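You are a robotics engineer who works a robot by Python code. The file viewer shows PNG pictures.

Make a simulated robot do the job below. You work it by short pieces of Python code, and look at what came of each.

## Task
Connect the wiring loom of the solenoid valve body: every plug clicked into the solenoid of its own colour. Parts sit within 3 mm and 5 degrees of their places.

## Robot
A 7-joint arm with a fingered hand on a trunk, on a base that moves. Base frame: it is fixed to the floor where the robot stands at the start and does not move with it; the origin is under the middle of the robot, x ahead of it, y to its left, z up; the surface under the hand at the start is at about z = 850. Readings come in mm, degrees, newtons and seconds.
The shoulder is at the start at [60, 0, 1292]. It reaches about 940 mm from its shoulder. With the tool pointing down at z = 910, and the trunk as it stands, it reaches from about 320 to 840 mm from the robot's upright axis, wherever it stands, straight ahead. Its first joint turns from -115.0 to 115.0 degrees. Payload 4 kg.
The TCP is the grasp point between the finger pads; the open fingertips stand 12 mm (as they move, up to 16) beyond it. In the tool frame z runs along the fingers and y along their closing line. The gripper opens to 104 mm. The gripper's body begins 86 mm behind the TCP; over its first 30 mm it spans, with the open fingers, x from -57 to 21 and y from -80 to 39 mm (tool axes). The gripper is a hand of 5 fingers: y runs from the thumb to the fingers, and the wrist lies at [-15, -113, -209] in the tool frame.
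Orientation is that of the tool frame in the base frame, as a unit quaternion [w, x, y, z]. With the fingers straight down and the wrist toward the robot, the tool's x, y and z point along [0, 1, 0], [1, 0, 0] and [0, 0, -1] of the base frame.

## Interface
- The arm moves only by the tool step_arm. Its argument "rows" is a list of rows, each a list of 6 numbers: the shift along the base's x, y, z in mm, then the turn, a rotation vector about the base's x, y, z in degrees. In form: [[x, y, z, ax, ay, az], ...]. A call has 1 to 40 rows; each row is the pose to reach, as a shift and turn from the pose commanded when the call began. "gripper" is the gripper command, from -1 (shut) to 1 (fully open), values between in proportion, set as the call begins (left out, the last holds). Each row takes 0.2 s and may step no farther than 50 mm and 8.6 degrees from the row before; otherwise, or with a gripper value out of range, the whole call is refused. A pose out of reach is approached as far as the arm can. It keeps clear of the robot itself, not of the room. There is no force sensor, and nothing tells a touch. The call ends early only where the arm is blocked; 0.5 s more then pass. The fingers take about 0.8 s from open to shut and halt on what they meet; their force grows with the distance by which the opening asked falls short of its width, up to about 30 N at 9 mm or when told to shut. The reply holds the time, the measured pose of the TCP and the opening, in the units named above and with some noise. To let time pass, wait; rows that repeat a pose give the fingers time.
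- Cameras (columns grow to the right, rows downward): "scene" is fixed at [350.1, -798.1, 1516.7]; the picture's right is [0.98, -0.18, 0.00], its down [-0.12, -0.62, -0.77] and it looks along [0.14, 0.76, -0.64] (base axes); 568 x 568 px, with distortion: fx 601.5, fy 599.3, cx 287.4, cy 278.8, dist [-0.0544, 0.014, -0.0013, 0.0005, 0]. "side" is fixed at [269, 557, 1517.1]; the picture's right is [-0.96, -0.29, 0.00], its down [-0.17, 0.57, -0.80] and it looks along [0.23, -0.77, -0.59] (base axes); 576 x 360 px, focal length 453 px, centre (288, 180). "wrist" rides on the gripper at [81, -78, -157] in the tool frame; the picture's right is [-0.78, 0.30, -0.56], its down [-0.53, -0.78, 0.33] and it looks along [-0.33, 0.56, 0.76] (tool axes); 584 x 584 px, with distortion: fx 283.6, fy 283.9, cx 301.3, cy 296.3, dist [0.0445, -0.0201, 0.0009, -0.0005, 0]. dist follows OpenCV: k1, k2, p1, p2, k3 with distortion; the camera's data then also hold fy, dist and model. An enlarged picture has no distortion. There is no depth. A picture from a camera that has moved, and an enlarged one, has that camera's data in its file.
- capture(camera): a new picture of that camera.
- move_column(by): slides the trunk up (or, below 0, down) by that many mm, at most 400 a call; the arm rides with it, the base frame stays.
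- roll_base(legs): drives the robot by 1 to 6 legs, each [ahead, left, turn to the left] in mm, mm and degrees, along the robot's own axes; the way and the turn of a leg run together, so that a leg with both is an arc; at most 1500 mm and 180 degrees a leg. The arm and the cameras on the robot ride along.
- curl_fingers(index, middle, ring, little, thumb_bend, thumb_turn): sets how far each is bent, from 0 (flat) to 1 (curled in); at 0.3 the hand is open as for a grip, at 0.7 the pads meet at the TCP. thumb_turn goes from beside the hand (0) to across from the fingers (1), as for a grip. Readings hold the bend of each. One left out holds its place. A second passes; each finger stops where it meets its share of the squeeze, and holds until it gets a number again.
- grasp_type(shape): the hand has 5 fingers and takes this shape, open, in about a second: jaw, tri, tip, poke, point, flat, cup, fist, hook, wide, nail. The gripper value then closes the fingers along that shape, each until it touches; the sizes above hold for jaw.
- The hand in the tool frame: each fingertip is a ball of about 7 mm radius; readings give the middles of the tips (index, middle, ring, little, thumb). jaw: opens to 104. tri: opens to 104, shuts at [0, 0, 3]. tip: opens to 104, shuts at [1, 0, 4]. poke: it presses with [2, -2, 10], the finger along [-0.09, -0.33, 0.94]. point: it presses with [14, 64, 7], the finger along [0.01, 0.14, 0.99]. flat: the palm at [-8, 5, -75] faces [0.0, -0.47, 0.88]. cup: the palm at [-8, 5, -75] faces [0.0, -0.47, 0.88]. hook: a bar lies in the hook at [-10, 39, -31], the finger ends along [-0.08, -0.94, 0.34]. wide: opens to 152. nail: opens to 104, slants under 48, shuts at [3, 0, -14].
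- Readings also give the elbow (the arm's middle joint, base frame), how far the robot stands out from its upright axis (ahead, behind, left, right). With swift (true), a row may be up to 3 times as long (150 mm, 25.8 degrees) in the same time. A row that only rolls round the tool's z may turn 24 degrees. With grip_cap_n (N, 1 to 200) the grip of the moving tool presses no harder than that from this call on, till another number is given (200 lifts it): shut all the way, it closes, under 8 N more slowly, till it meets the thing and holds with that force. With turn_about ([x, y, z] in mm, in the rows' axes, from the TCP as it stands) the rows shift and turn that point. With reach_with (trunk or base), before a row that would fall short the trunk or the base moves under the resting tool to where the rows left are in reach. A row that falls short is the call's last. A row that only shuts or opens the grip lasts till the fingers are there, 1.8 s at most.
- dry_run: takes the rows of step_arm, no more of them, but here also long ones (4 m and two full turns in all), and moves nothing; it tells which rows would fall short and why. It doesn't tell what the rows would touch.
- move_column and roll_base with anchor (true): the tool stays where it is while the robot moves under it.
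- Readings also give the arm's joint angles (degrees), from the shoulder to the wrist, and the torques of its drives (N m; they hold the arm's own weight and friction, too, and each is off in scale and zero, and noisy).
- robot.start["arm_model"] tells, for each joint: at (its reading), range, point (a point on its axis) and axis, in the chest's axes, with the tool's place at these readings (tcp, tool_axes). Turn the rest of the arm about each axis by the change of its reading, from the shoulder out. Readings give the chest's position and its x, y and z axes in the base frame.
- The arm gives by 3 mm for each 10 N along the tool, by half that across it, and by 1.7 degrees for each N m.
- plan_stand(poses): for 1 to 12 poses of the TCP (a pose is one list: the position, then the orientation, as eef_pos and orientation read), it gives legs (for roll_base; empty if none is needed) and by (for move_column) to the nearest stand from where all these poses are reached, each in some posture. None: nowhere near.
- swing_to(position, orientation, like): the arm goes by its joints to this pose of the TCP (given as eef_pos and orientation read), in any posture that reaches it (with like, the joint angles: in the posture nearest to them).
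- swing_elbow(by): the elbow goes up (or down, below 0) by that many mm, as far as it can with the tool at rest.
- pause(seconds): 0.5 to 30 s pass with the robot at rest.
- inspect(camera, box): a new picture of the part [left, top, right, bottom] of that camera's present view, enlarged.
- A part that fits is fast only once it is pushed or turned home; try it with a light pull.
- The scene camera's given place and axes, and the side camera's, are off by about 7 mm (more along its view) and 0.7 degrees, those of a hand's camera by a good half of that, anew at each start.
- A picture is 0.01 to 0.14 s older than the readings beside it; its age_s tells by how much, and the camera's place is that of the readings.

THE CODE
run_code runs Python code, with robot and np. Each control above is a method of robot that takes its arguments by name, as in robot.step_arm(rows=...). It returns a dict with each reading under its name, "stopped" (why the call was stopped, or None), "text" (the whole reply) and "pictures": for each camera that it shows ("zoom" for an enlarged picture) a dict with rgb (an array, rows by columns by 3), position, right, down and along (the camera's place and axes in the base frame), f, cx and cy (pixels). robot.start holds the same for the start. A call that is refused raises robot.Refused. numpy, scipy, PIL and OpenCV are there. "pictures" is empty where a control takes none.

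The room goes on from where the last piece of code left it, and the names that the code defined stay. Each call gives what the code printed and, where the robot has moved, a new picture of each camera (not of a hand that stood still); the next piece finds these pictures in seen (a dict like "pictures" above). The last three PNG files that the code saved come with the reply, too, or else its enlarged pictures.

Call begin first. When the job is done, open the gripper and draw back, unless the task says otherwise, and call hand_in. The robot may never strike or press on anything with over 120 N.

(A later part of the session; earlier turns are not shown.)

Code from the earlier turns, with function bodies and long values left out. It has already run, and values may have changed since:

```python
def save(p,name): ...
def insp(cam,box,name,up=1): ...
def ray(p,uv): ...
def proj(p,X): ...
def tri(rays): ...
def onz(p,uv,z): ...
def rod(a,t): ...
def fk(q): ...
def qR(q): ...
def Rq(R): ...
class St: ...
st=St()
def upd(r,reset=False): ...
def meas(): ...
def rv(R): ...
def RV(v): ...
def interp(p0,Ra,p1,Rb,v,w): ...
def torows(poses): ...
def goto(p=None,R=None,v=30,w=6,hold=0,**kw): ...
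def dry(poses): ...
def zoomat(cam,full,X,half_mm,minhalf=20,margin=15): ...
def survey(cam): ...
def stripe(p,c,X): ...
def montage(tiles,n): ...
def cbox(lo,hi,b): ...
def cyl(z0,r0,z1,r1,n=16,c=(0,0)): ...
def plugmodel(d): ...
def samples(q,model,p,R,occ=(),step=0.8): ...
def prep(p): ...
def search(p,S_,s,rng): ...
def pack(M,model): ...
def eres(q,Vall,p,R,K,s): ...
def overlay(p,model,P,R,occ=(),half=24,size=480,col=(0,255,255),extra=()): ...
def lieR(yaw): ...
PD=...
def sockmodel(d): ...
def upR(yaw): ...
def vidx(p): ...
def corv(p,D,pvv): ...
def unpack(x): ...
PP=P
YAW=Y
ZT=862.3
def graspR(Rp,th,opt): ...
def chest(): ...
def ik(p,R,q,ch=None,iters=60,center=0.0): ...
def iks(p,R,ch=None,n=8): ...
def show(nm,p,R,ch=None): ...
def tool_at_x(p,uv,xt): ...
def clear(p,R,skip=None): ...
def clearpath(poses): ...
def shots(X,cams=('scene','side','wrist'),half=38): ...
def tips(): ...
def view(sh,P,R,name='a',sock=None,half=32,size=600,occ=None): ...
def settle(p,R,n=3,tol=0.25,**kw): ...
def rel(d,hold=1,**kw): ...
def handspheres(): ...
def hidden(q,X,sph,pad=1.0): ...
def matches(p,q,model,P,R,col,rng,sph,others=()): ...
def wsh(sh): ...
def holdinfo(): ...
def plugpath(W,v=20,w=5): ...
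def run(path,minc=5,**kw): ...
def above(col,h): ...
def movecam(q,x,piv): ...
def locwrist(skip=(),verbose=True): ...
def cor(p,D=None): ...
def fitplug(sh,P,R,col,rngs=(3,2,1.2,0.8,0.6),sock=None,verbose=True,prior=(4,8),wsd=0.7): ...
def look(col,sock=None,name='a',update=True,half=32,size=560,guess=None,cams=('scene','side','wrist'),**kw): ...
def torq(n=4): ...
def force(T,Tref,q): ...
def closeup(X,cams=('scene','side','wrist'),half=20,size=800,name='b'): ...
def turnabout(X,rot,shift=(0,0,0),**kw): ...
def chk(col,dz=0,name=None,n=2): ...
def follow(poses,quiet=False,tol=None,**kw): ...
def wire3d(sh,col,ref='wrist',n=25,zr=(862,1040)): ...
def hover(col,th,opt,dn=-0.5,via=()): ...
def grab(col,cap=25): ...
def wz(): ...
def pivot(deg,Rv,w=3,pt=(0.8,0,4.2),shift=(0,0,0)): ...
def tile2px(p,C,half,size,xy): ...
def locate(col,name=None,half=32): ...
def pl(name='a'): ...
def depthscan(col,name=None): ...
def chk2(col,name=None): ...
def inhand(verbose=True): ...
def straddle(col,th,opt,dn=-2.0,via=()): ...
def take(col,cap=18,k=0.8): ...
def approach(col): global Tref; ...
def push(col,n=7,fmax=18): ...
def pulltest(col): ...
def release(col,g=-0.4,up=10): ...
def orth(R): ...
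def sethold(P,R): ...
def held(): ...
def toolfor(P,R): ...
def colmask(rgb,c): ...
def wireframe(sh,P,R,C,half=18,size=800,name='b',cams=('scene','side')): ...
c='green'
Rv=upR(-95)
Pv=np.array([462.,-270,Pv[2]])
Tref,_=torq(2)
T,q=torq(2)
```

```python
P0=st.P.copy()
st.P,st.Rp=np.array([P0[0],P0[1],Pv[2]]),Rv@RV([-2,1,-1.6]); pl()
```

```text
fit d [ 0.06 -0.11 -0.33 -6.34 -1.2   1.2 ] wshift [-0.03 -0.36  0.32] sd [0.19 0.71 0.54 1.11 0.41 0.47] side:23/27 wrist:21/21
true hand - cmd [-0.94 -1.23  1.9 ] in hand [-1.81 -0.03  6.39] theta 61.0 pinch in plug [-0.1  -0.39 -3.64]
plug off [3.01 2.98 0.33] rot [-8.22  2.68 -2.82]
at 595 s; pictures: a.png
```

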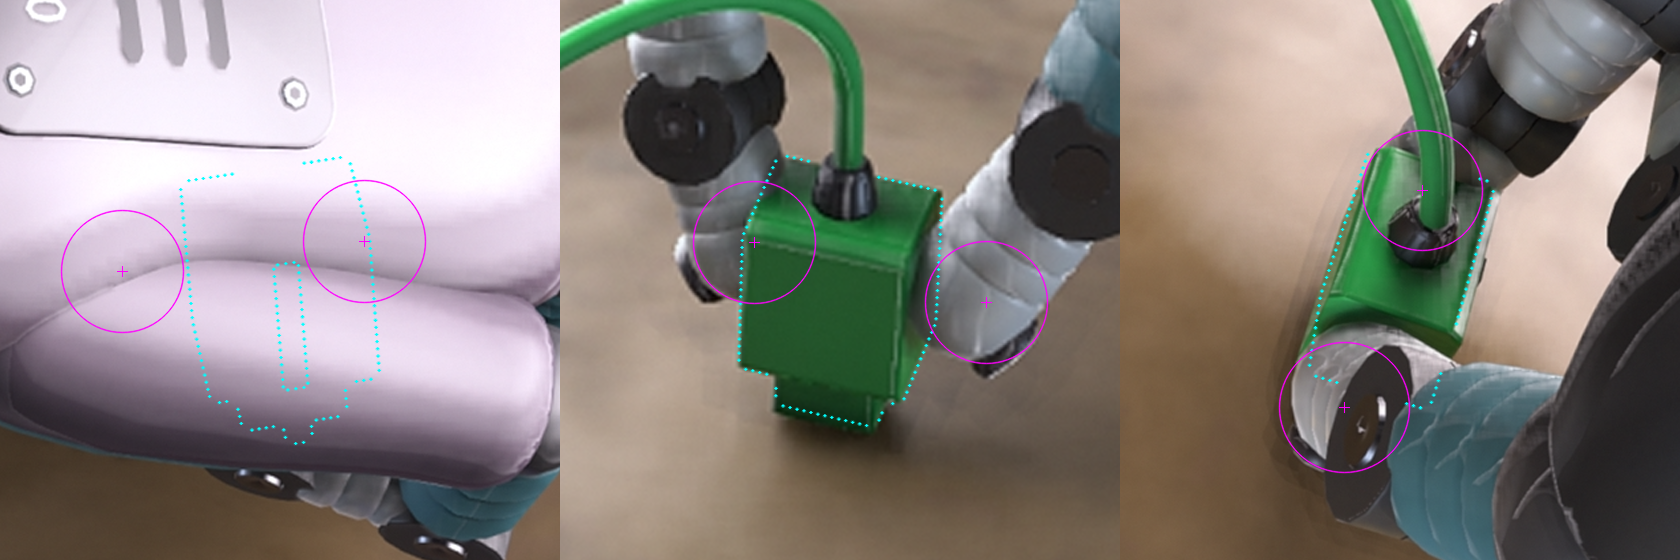

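```python
sh=wsh(st.sh)
wireframe(sh,st.P,st.Rp,st.P,half=22,size=700,name='a',cams=('side','wrist'))
Ru=Rv@RV([0,0,-2]); Pu=st.P+Rv@np.array([0,-1.,0]); Pu[2]=Pv[2]
wireframe(sh,Pu,Ru,st.P,half=22,size=700,name='b',cams=('side','wrist'))
```

```text
at 595 s; pictures: a.png, b.png
```

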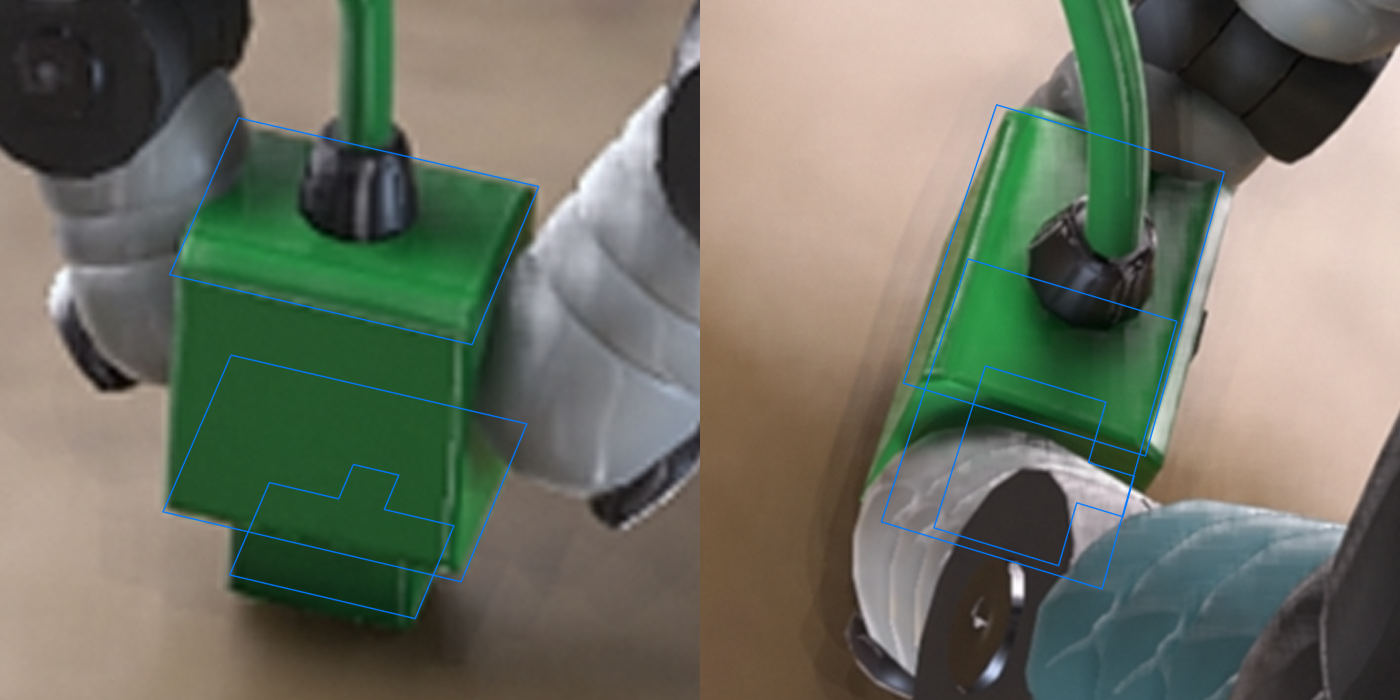

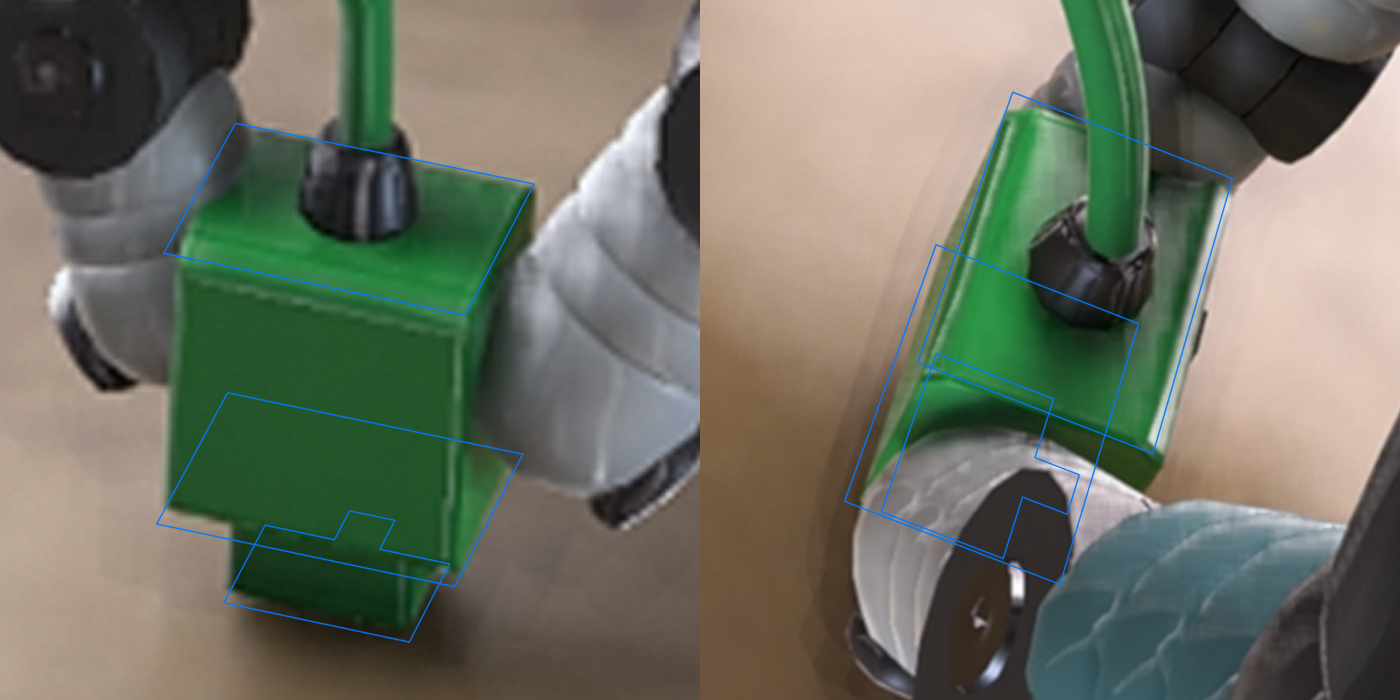

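```python
follow(pivot(15,Rv,shift=Rv[:,1]*1.5+[0,0,-0.5])); T,q=torq(2); print('F',force(T,Tref,q))
st.Rp=Rv@RV([-3,1,-2]); pl()
wireframe(wsh(st.sh),st.P,st.Rp,st.P,half=22,size=600,name='b',cams=('scene','side','wrist'))
```

```text
at [464.3, -274.6, 885.9] err [-0.77 -1.57  0.57] [0.06 0.04 0.05] q [13.4, 77.5, -42.5, 100.3, -53.6, -65.6, 51.6] w 11.0
F [1.67 1.27 3.25]
fit d [  0.33  -0.69   2.05 -21.47  -1.02   1.8 ] wshift [ 0.05  1.68 -0.81] sd [0.07 0.07 0.05 0.25 0.31 0.4 ] scene:14/14 side:26/33 wrist:13/13
true hand - cmd [-1.26  0.24 -0.84] in hand [-1.25  1.17  1.74] theta 60.3 pinch in plug [-1.07 -2.22  0.68]
plug off [ 3.4   3.64 -1.72] rot [-24.34   3.56  -3.89]
at 601 s; pictures: scene, wrist, side, a.png, b.png
```

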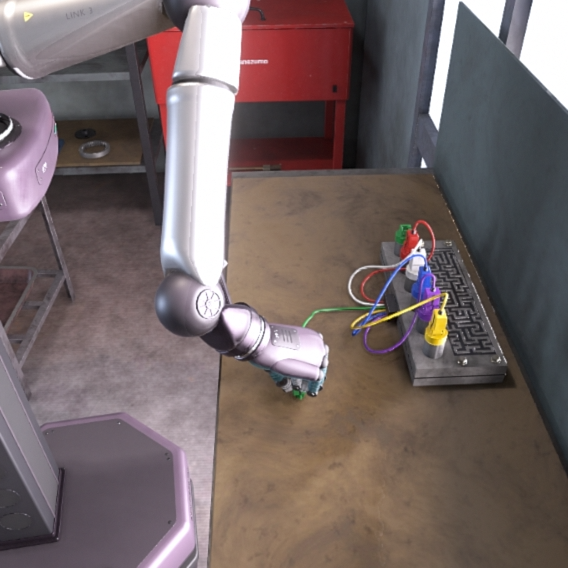

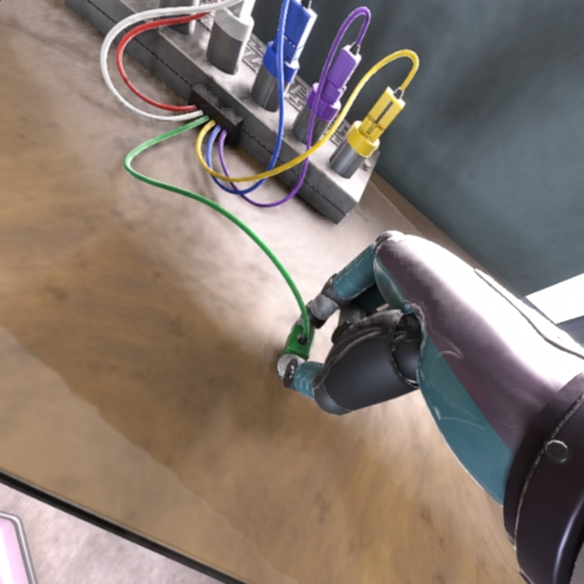

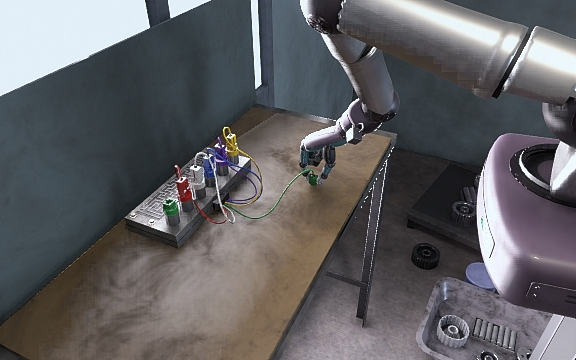

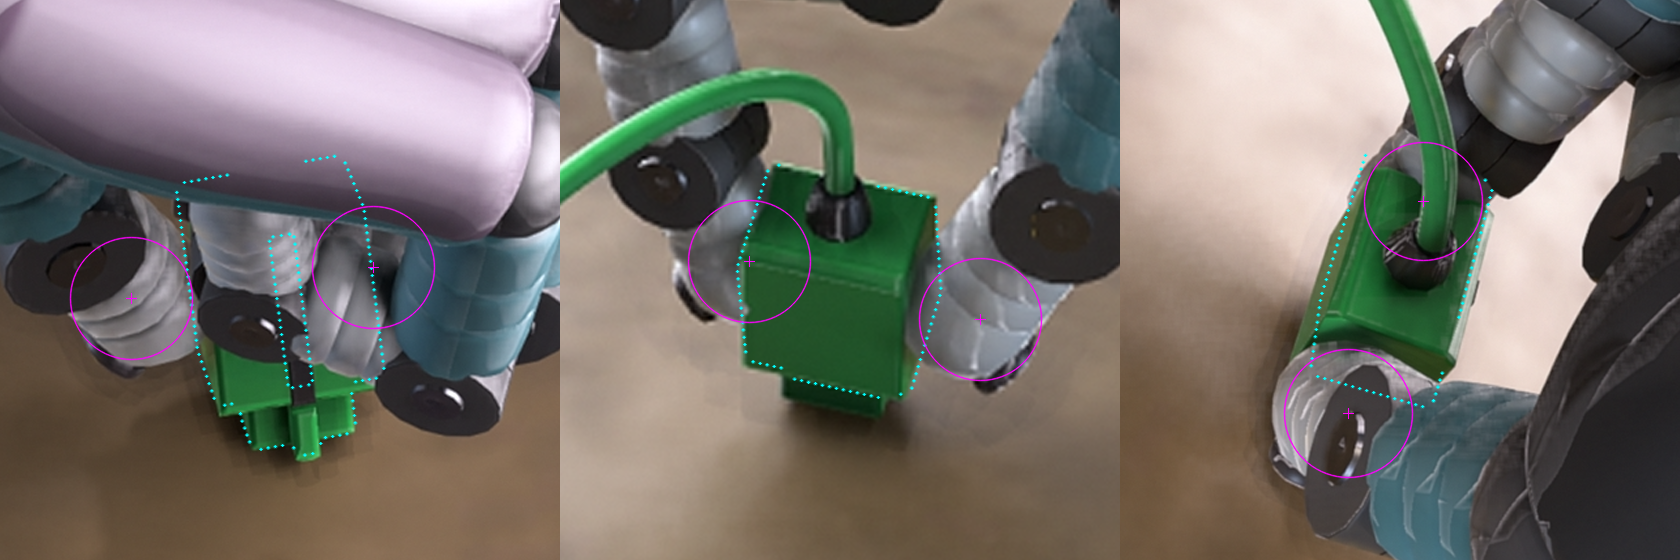

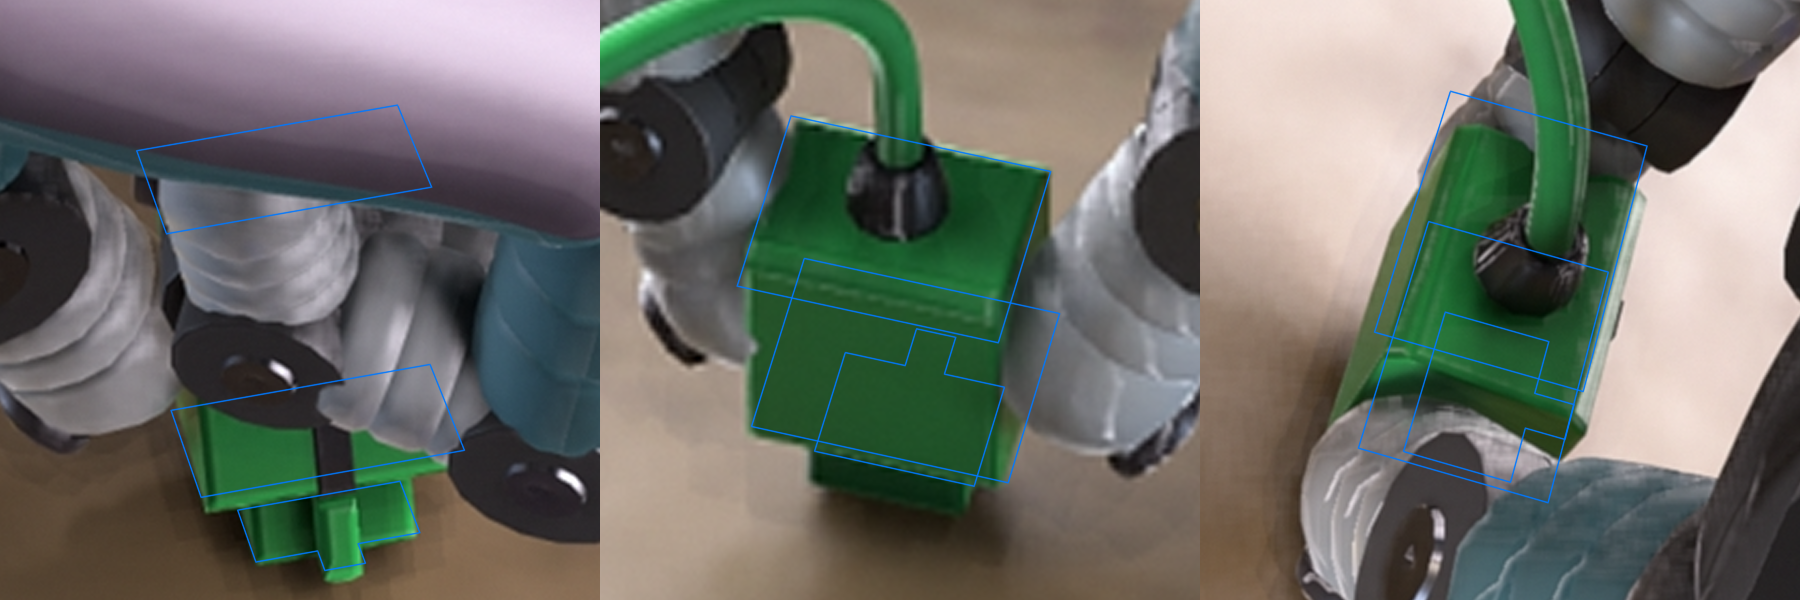

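```python
print(PD)
Pg=st.P.copy()
res=[]
for t in (-6,-10,-14,-18):
    Rg=Rv@RV([t,2,-3]); a=np.radians(-t); P_=Pg.copy(); P_[2]=ZT+18.7*np.cos(a)+4*np.sin(a)
    P_,R_=fitplug(st.sh,P_,Rg,c,rngs=(1.5,1.0,0.8,0.6),prior=(2,6)); res.append((P_,R_,st.wshift.copy()))
    print(t,'->',Rv.T@(P_-Pv),rv(Rv.T@R_))
P_,R_,st.wshift=res[2]
wireframe(wsh(st.sh),P_,R_,Pg,half=22,size=600,name='b',cams=('scene','side','wrist'))
```

```text
[ 9.8   7.35 10.86  6.14 -4.37  4.29 18.72  1.52  7.52 18.7   1.41 -9.05  9.8 ]
fit d [ 0.51 -0.52  0.   -7.86 -0.18  0.89] wshift [ 0.01  0.26 -0.13] sd [0.12 0.09 0.14 1.07 0.34 0.4 ] scene:19/19 side:15/21 wrist:15/15
-6 -> [ 3.96  4.12 -0.3 ] [-13.82   2.71  -3.98]
fit d [  0.11  -0.15   0.76 -10.1   -0.7    1.07] wshift [-0.06  1.08 -0.57] sd [0.07 0.07 0.07 0.6  0.26 0.33] scene:14/16 side:23/25 wrist:17/17
-10 -> [ 3.52  3.78 -1.15] [-20.02   3.41  -4.11]
fit d [ 0.11 -0.14  0.76 -6.16 -0.89  1.18] wshift [-0.05  1.09 -0.57] sd [0.07 0.07 0.07 0.6  0.26 0.33] scene:14/16 side:23/25 wrist:17/17
-14 -> [ 3.52  3.77 -1.16] [-20.08   3.41  -4.11]
fit d [ 0.09 -0.1   0.89 -2.67 -0.93  1.55] wshift [ 0.01  0.39 -0.19] sd [0.06 0.07 0.07 0.57 0.27 0.35] scene:14/16 side:21/22 wrist:8/9
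-18 -> [ 3.5   3.73 -1.19] [-20.58   3.33  -4.4 ]
at 601 s; pictures: b.png
```

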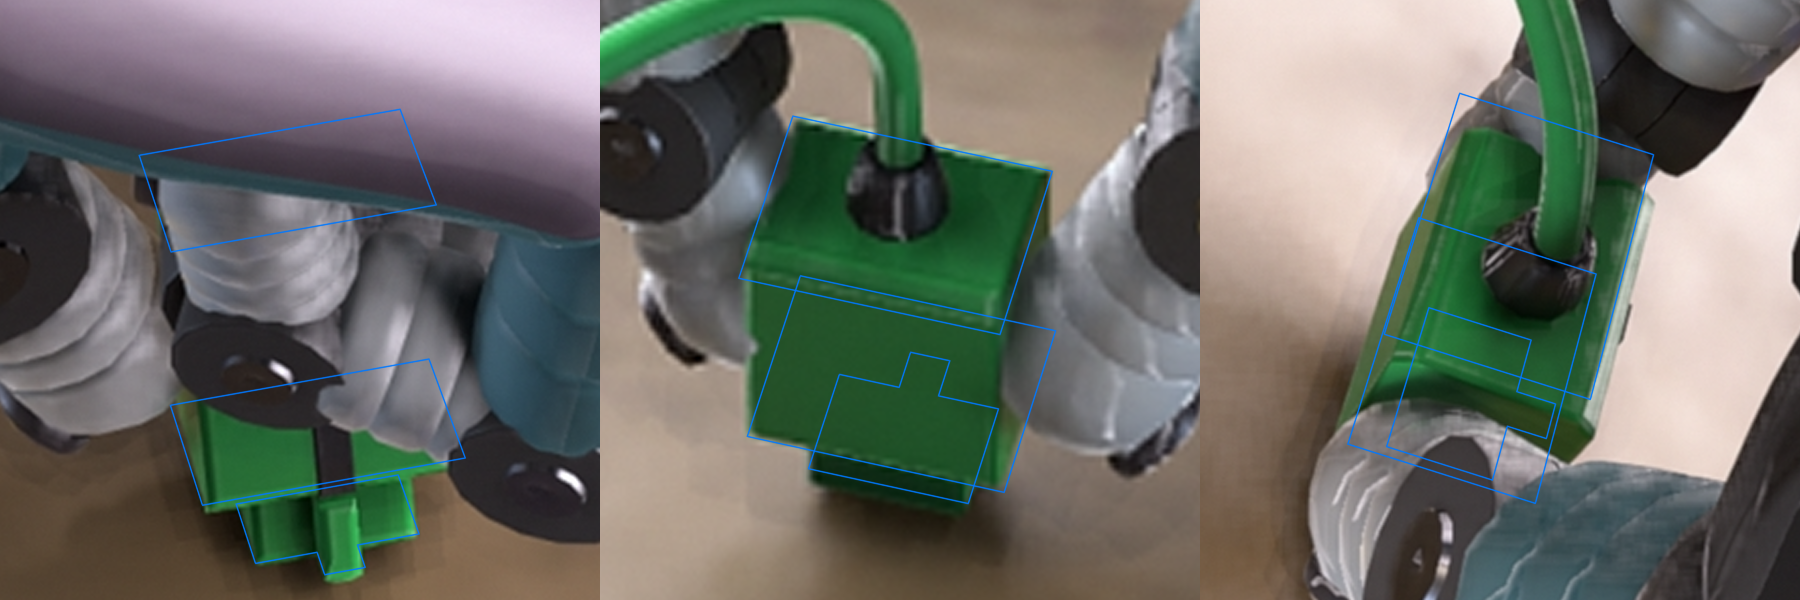

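```python
def plm(ts=(0,-6,-12),draw=True):
    Pg=st.P.copy(); sh=shots(Pg,half=44); st.sh=sh; out=[]
    for t in ts:
        Rg=Rv@RV([t,2,-3]); a=np.radians(-t); P_=Pg.copy(); P_[2]=ZT+18.7*np.cos(a)+4.4*abs(np.sin(a))
        P_,R_=fitplug(sh,P_,Rg,c,rngs=(3,2,1.2,0.8,0.6),prior=(3,8),wsd=1.2); out.append((P_,R_,st.wshift.copy(),rv(Rv.T@R_)[0]))
        print(t,'->',Rv.T@(P_-Pv),rv(Rv.T@R_))
    out.sort(key=lambda a:a[3]); st.P,st.Rp,st.wshift,_=out[len(out)//2]; inhand()
    wireframe(wsh(sh),st.P,st.Rp,st.P,half=24,size=600,name='b',cams=('scene','side','wrist'))
goto(st.p,gripper=-1,grip_cap_n=3,hold=2)
goto(st.p+[0,0,-1.5],v=1.5,hold=1); T,q=torq(2); print('F',force(T,Tref,q))
goto(st.p+Rv[:,1]*5+[0,0,-0.5],v=1.3,hold=1); T,q=torq(2); print('F',force(T,Tref,q))
st.P=P_+Rv[:,1]*4; plm()
```

```text
at [464.0, -274.3, 886.1] err [-1.07 -1.27  0.77] [0.06 0.04 0.05] q [13.4, 77.6, -42.4, 100.3, -53.5, -65.6, 51.5] w 11.0
at [465.1, -274.0, 884.7] err [ 0.03 -0.97  0.87] [0.06 0.04 0.05] q [13.5, 77.7, -42.3, 100.2, -53.4, -65.6, 51.4] w 11.0
F [1.57 1.49 3.55]
at [464.7, -278.2, 882.9] err [ 0.07 -0.19 -0.43] [0.06 0.04 0.05] q [14.1, 78.0, -42.5, 99.6, -53.8, -65.8, 51.6] w 11.1
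F [1.88 1.69 3.79]
fit d [ -0.71  -1.     0.19 -28.36  -0.25  -0.11] wshift [0.87 0.58 0.22] sd [0.07 0.06 0.06 0.47 0.28 0.36] scene:12/14 side:21/21 wrist:19/21
0 -> [ 2.91  8.83 -0.17] [-28.3    3.94  -3.33]
fit d [ -0.62  -1.63  -0.63 -22.58  -0.62   0.32] wshift [0.58 0.18 0.23] sd [0.34 1.36 1.02 0.52 0.64 0.47] side:18/18 wrist:18/20
-6 -> [3.05 9.45 0.29] [-28.5    4.    -3.55]
fit d [ -0.71  -1.    -0.31 -16.55  -0.89   0.38] wshift [1.01 0.63 0.28] sd [0.07 0.06 0.06 0.47 0.28 0.35] scene:12/14 side:21/21 wrist:19/21
-12 -> [ 2.9   8.83 -0.18] [-28.46   3.93  -3.42]
true hand - cmd [ 1.12  0.91 -0.09] in hand [-2.19 -1.7   1.72] theta 56.1 pinch in plug [ 1.81 -2.94 -0.01]
at 608 s; pictures: scene, wrist, side, b.png
```

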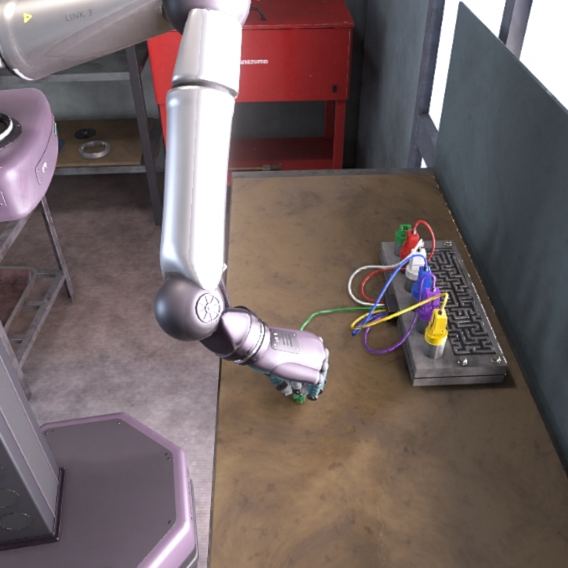

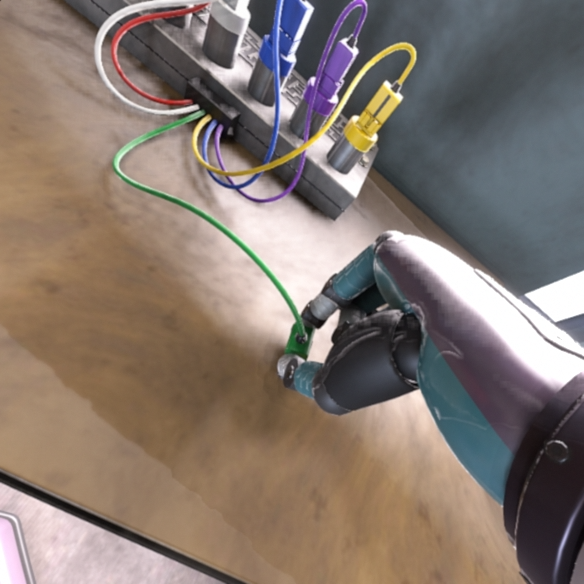

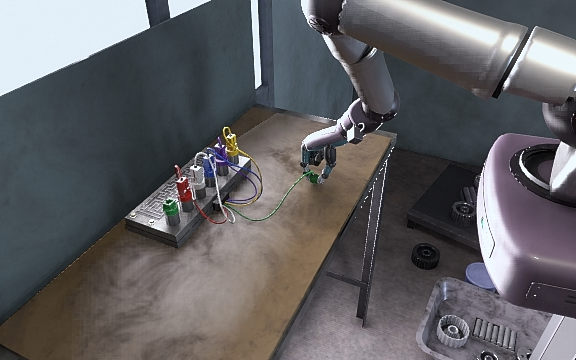

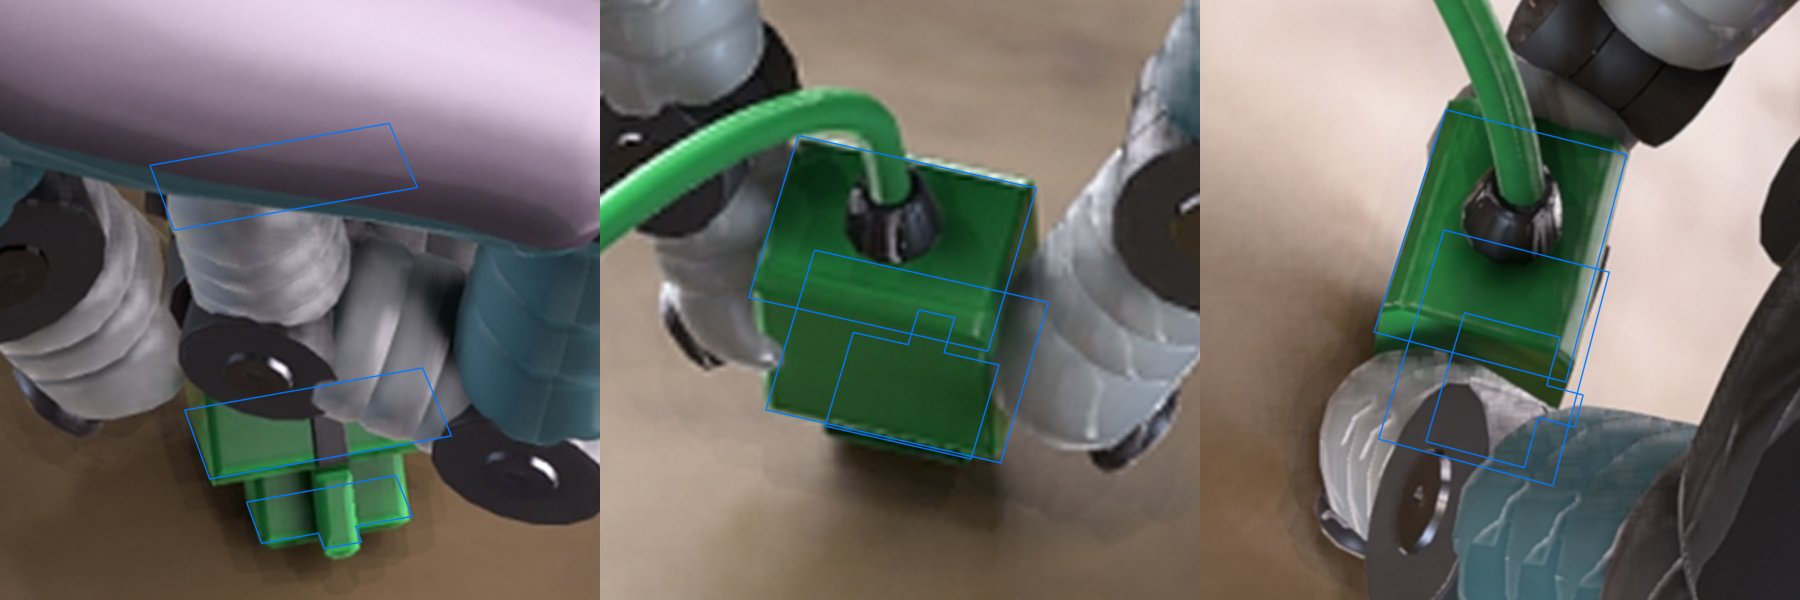

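```python
goto(st.p,gripper=-1,grip_cap_n=7,hold=3)
sethold(st.P,st.Rp)
goto(st.p+[0,0,8],v=3,hold=2); upd(robot.pause(seconds=0.6))
look(c,rngs=(4,3,2,1.2,0.8,0.6),prior=(4,15)); inhand()
Rl=lieR(-110); Pl=np.array([452.,-283,869.75])
z=st.hR[2]; th=np.degrees(np.arctan2(z[2],-z[1])); 
Rt_=Rl@RV([th-49,0,0]); print('nose dir',Rt_[:,2])
path=plugpath([(Pl+[0,0,12],Rt_)],v=6,w=4); print(clearpath(path)); print(clear(*toolfor(Pl+[0,0,1.5],Rt_))); print(dry(path[::3]+[path[-1]]))
```

```text
at [464.5, -278.2, 882.8] err [-0.13 -0.19 -0.53] [0.06 0.04 0.05] q [14.1, 78.0, -42.5, 99.6, -53.8, -65.8, 51.6] w 11.1
at [464.3, -279.3, 892.0] err [-0.33 -1.29  0.67] [0.06 0.04 0.05] q [13.8, 76.9, -42.9, 100.2, -54.6, -65.8, 52.1] w 11.1
fit d [ 0.57 -0.86 -0.93 -1.46 -1.34  1.36] wshift [ 0.34  1.11 -0.26] sd [0.08 0.06 0.06 0.51 0.34 0.36] scene:14/15 side:17/19 wrist:19/19
held at [-2.18 -0.1   2.88] theta 54.8 tool y in plug [1.   0.05 0.02] tips in plug [array([11.63, -1.99, -0.63]), array([-16.1 ,  -3.5 ,  -2.52])]
true hand - cmd [ 0.51  0.37 -0.35] in hand [-2.54 -0.57  2.46] theta 54.8 pinch in plug [ 0.71 -2.83 -0.85]
nose dir [-0.34 -0.93 -0.1 ]
{'table': (17.1, 'iDIP'), 'wall': (279.9, 'iMCP'), 'body': (99.6, 'iPIP'), 'sock': (135.8, 'iMCP')}
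{'table': (6.6, 'iDIP'), 'wall': (279.9, 'iMCP'), 'body': (99.4, 'iPIP'), 'sock': (135.8, 'iMCP')}
every row is in reach
fingertips at the last pose, as now bent (base frame): [[461.0, -287.0, 880.0], [460.0, -246.0, 924.0], [455.0, -251.0, 942.0], [452.0, -252.0, 954.0], [436.0, -277.0, 880.0]]
at 611 s; pictures: scene, wrist, side, a.png
```

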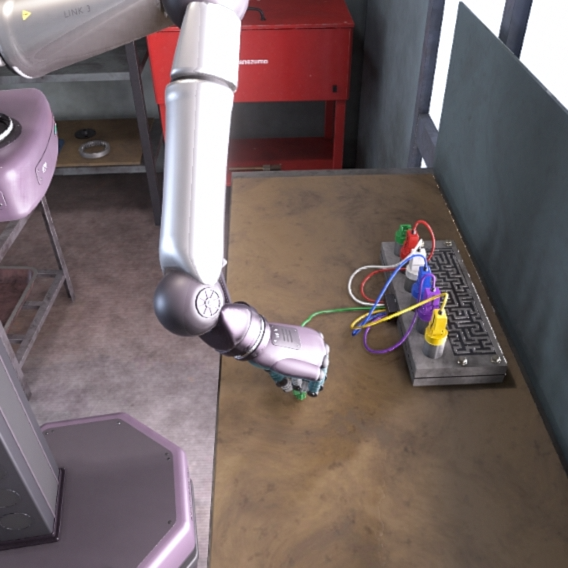

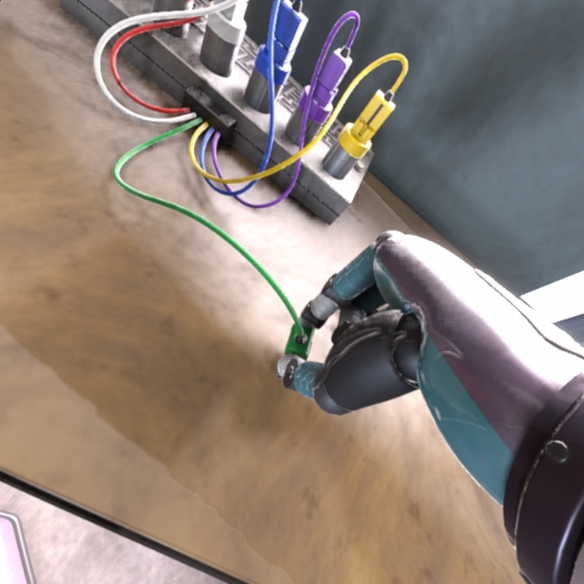

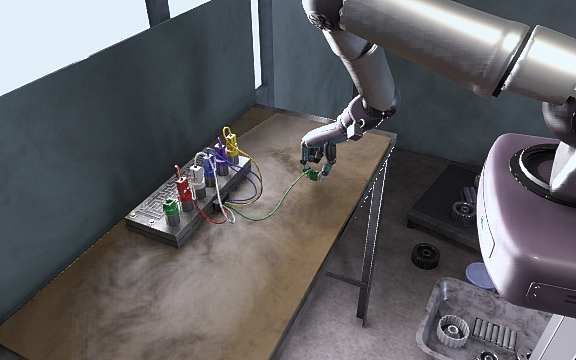

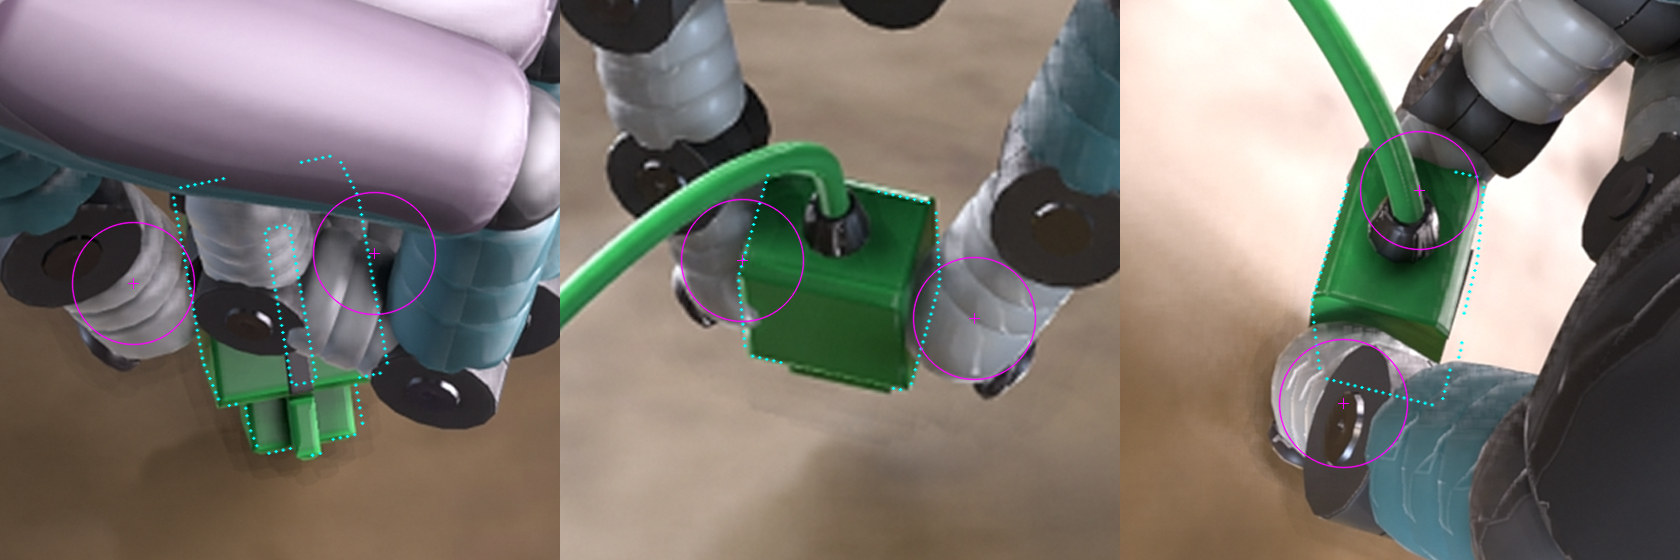

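```python
run(path,minc=5); look(c,rngs=(4,3,2,1.2,0.8,0.6),prior=(4,15)); inhand(); print(st.P, rv(Rl.T@st.Rp))
```

```text
{'table': (17.1, 'iDIP'), 'wall': (279.9, 'iMCP'), 'body': (99.6, 'iPIP'), 'sock': (135.8, 'iMCP')}
at [452.5, -280.1, 883.5] err [-0.91 -0.41  1.5 ] [-0.03  0.04 -0.16] q [-36.4, 102.5, -55.3, 105.3, 14.8, -11.7, 32.4] w 11.1
fit d [-0.26 -0.08  0.36  2.27 -1.46 -2.09] wshift [-0.3  -0.23 -0.96] sd [0.09 0.46 0.55 0.25 0.29 0.22] scene:116/121 wrist:37/38
held at [-2.56 -0.3   2.76] theta 57.4 tool y in plug [ 1.    0.03 -0.01] tips in plug [array([11.78, -2.57, -1.06]), array([-16.02,  -3.75,  -1.9 ])]
true hand - cmd [ 0.9  -0.41  0.31] in hand [-2.32 -1.3   2.92] theta 57.7 pinch in plug [ 1.36 -2.43 -1.01]
[ 451.74 -283.08  882.11] [ 8.42 -2.06  0.71]
at 615 s; pictures: scene, wrist, side, a.png
```

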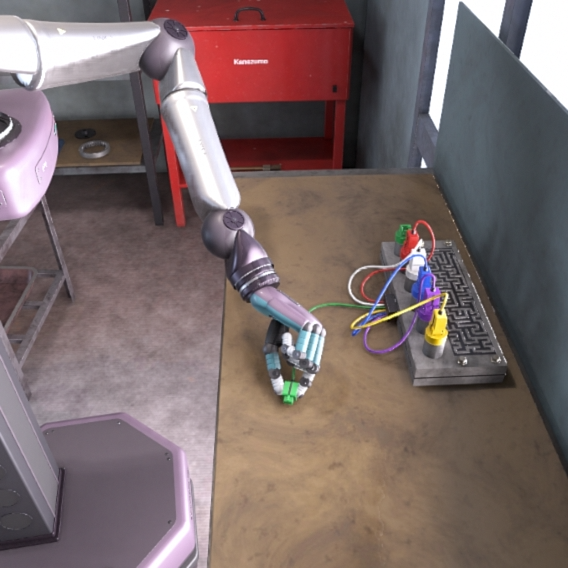

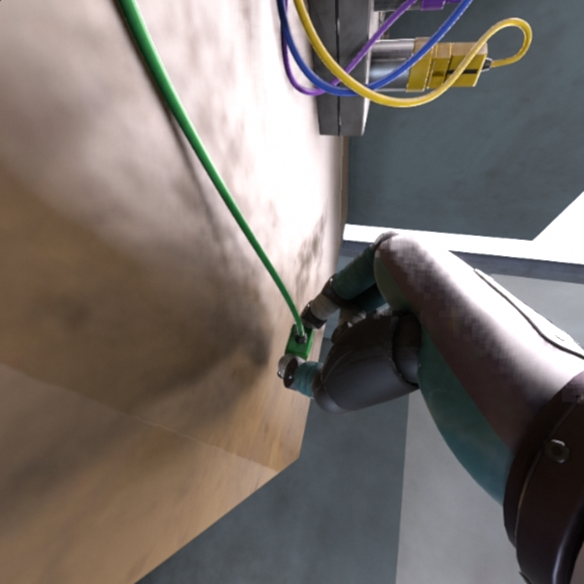

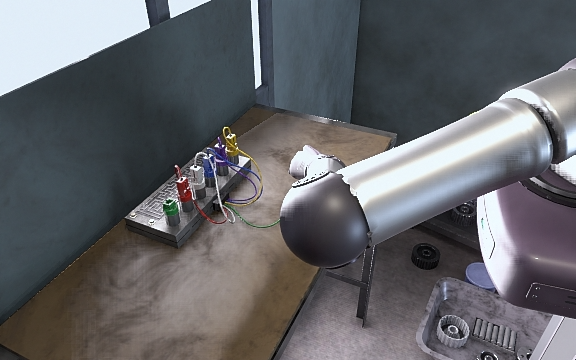

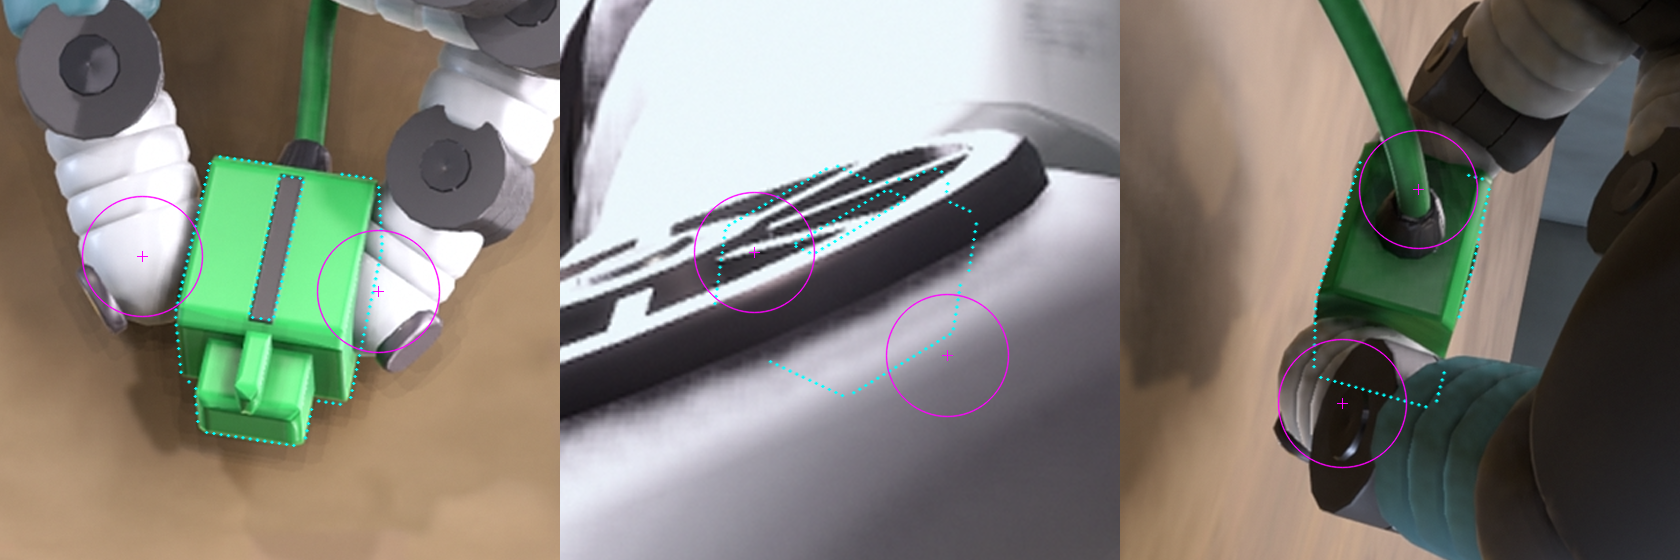

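```python
goto(st.p+[0,0,-9.5],v=2,hold=2); upd(robot.pause(seconds=0.5))
goto(gripper=-0.62,grip_cap_n=7,hold=6); goto(st.p+[0,0,3],v=2,hold=2); upd(robot.pause(seconds=1))
PP[c]=np.array([451.7,-283,869.75]); YAW[c]=-110.
locate(c,name='a'); inhand()
```

```text
at [452.1, -279.3, 873.6] err [-1.31  0.39  1.1 ] [-0.2   0.11 -0.09] q [-36.8, 104.4, -55.2, 104.0, 15.9, -11.0, 32.8] w 11.1
at [452.4, -280.3, 873.8] err [-1.01 -0.61  1.3 ] [-0.2   0.11 -0.09] q [-36.7, 104.4, -55.2, 104.0, 15.9, -11.1, 32.8] w 17.8
at [451.8, -281.0, 876.8] err [-1.61 -1.31  1.3 ] [-0.2   0.11 -0.09] q [-36.5, 103.9, -55.3, 104.3, 15.5, -11.4, 32.6] w 19.9
fit d [ 0.98 -0.81 -0.01 -0.08  1.05 15.94] wshift [-0.05 -0.11  1.97] sd [0.04 0.08 0.05 0.26 0.25 0.23] scene:68/104 wrist:18/21
green at [ 452.68 -283.81  869.75] -94.1
true hand - cmd [ 0.67 -1.16  2.81] in hand [ 4.33 -0.6   8.06] theta 47.8 pinch in plug [ 0.47  6.13 -0.72]
at 622 s; pictures: scene, wrist, side, a.png
```

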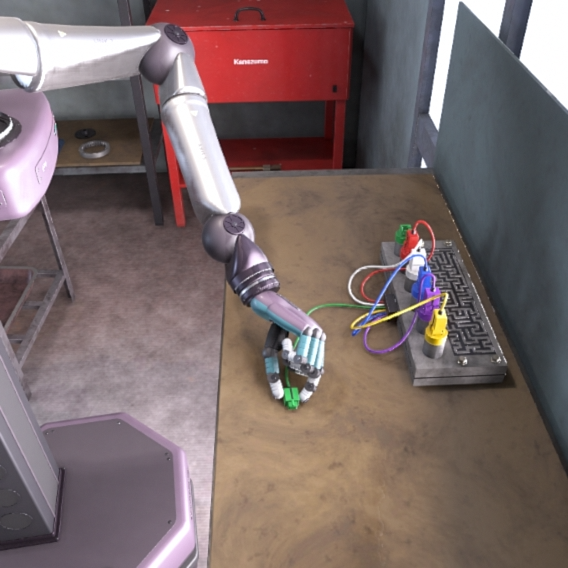

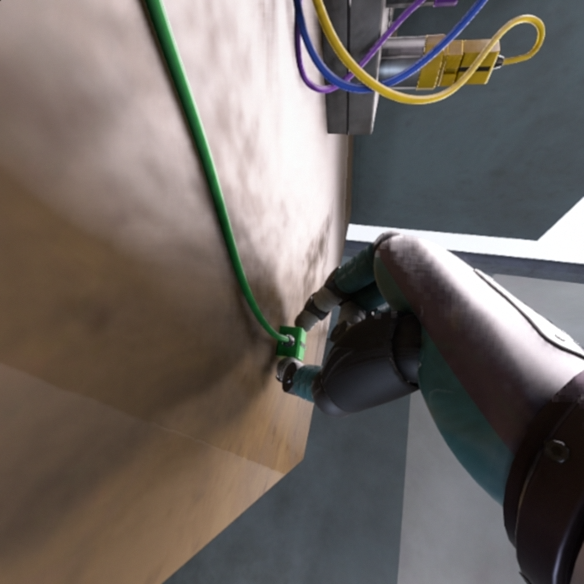

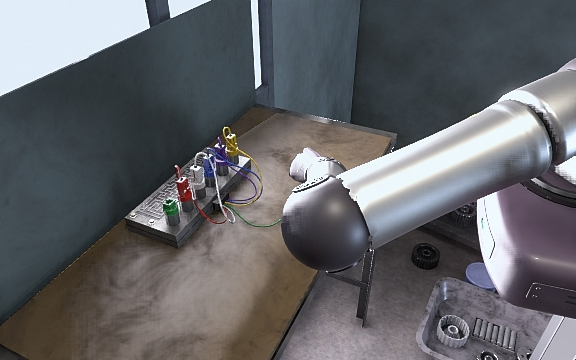

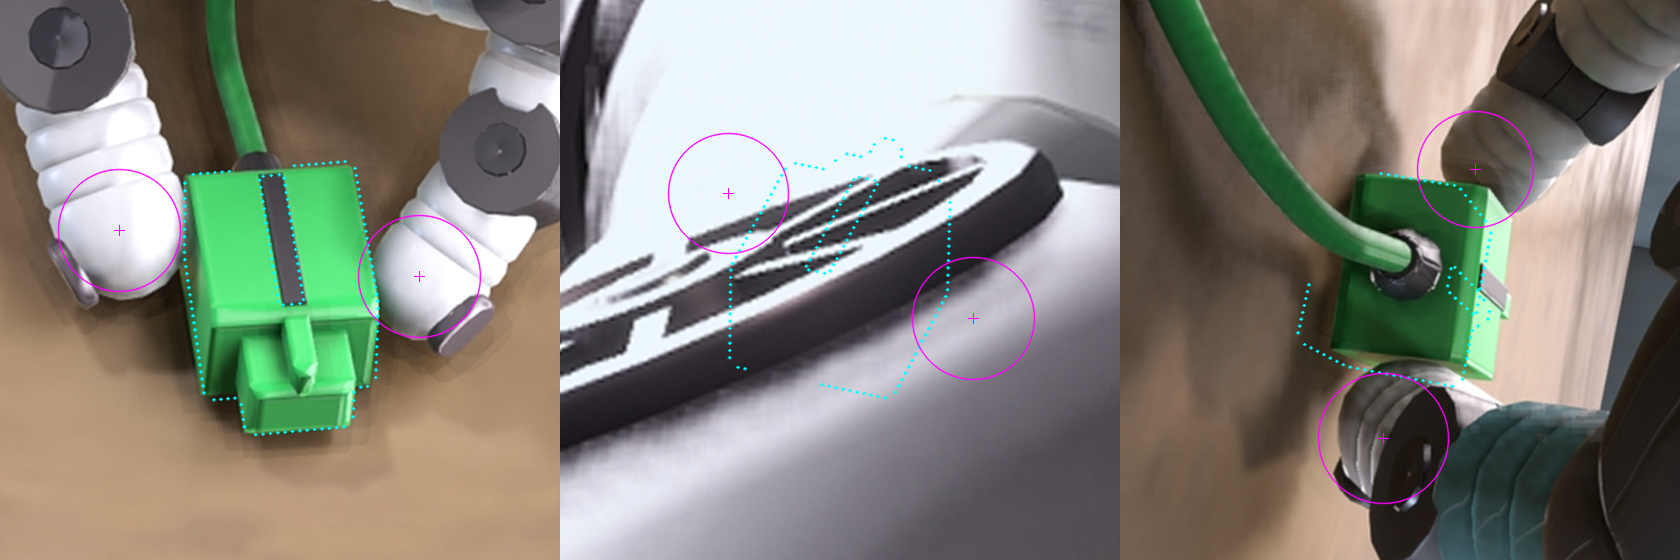

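```python
X=PP[c].copy(); Rz=RV([0,0,14])
path=interp(st.p,st.R,Rz@(st.p-X)+X,Rz@st.R,3,3); run(path,minc=3); upd(robot.pause(seconds=1))
locate(c); locate(c,name='a'); inhand()
```

```text
{'table': (10.6, 'iDIP'), 'wall': (282.3, 'iPIP'), 'body': (101.2, 'iPIP'), 'sock': (137.8, 'iPIP')}
at [450.5, -280.2, 877.1] err [-1.89 -0.57  1.6 ] [-0.06 -0.08  0.11] q [-37.2, 108.5, -55.3, 110.0, 12.6, -31.0, 33.4] w 19.1
fit d [-1.16 -1.31 -0.   -0.06 -0.3   8.76] wshift [ 0.67 -0.5  -1.57] sd [0.03 0.08 0.05 0.28 0.2  0.19] scene:100/113 wrist:10/12
green at [ 451.52 -285.12  869.75] -85.3
fit d [ 0.05 -0.13 -0.01 -0.06 -0.27  0.02] wshift [ 0.52 -0.1   2.85] sd [0.03 0.08 0.05 0.28 0.19 0.18] scene:101/116 wrist:14/16
green at [ 451.57 -285.25  869.75] -85.3
true hand - cmd [-0.52 -1.15  4.64] in hand [ 4.91 -0.17 10.19] theta 48.5 pinch in plug [ 0.31  7.94 -2.08]
at 625 s; pictures: scene, wrist, side, a.png
```

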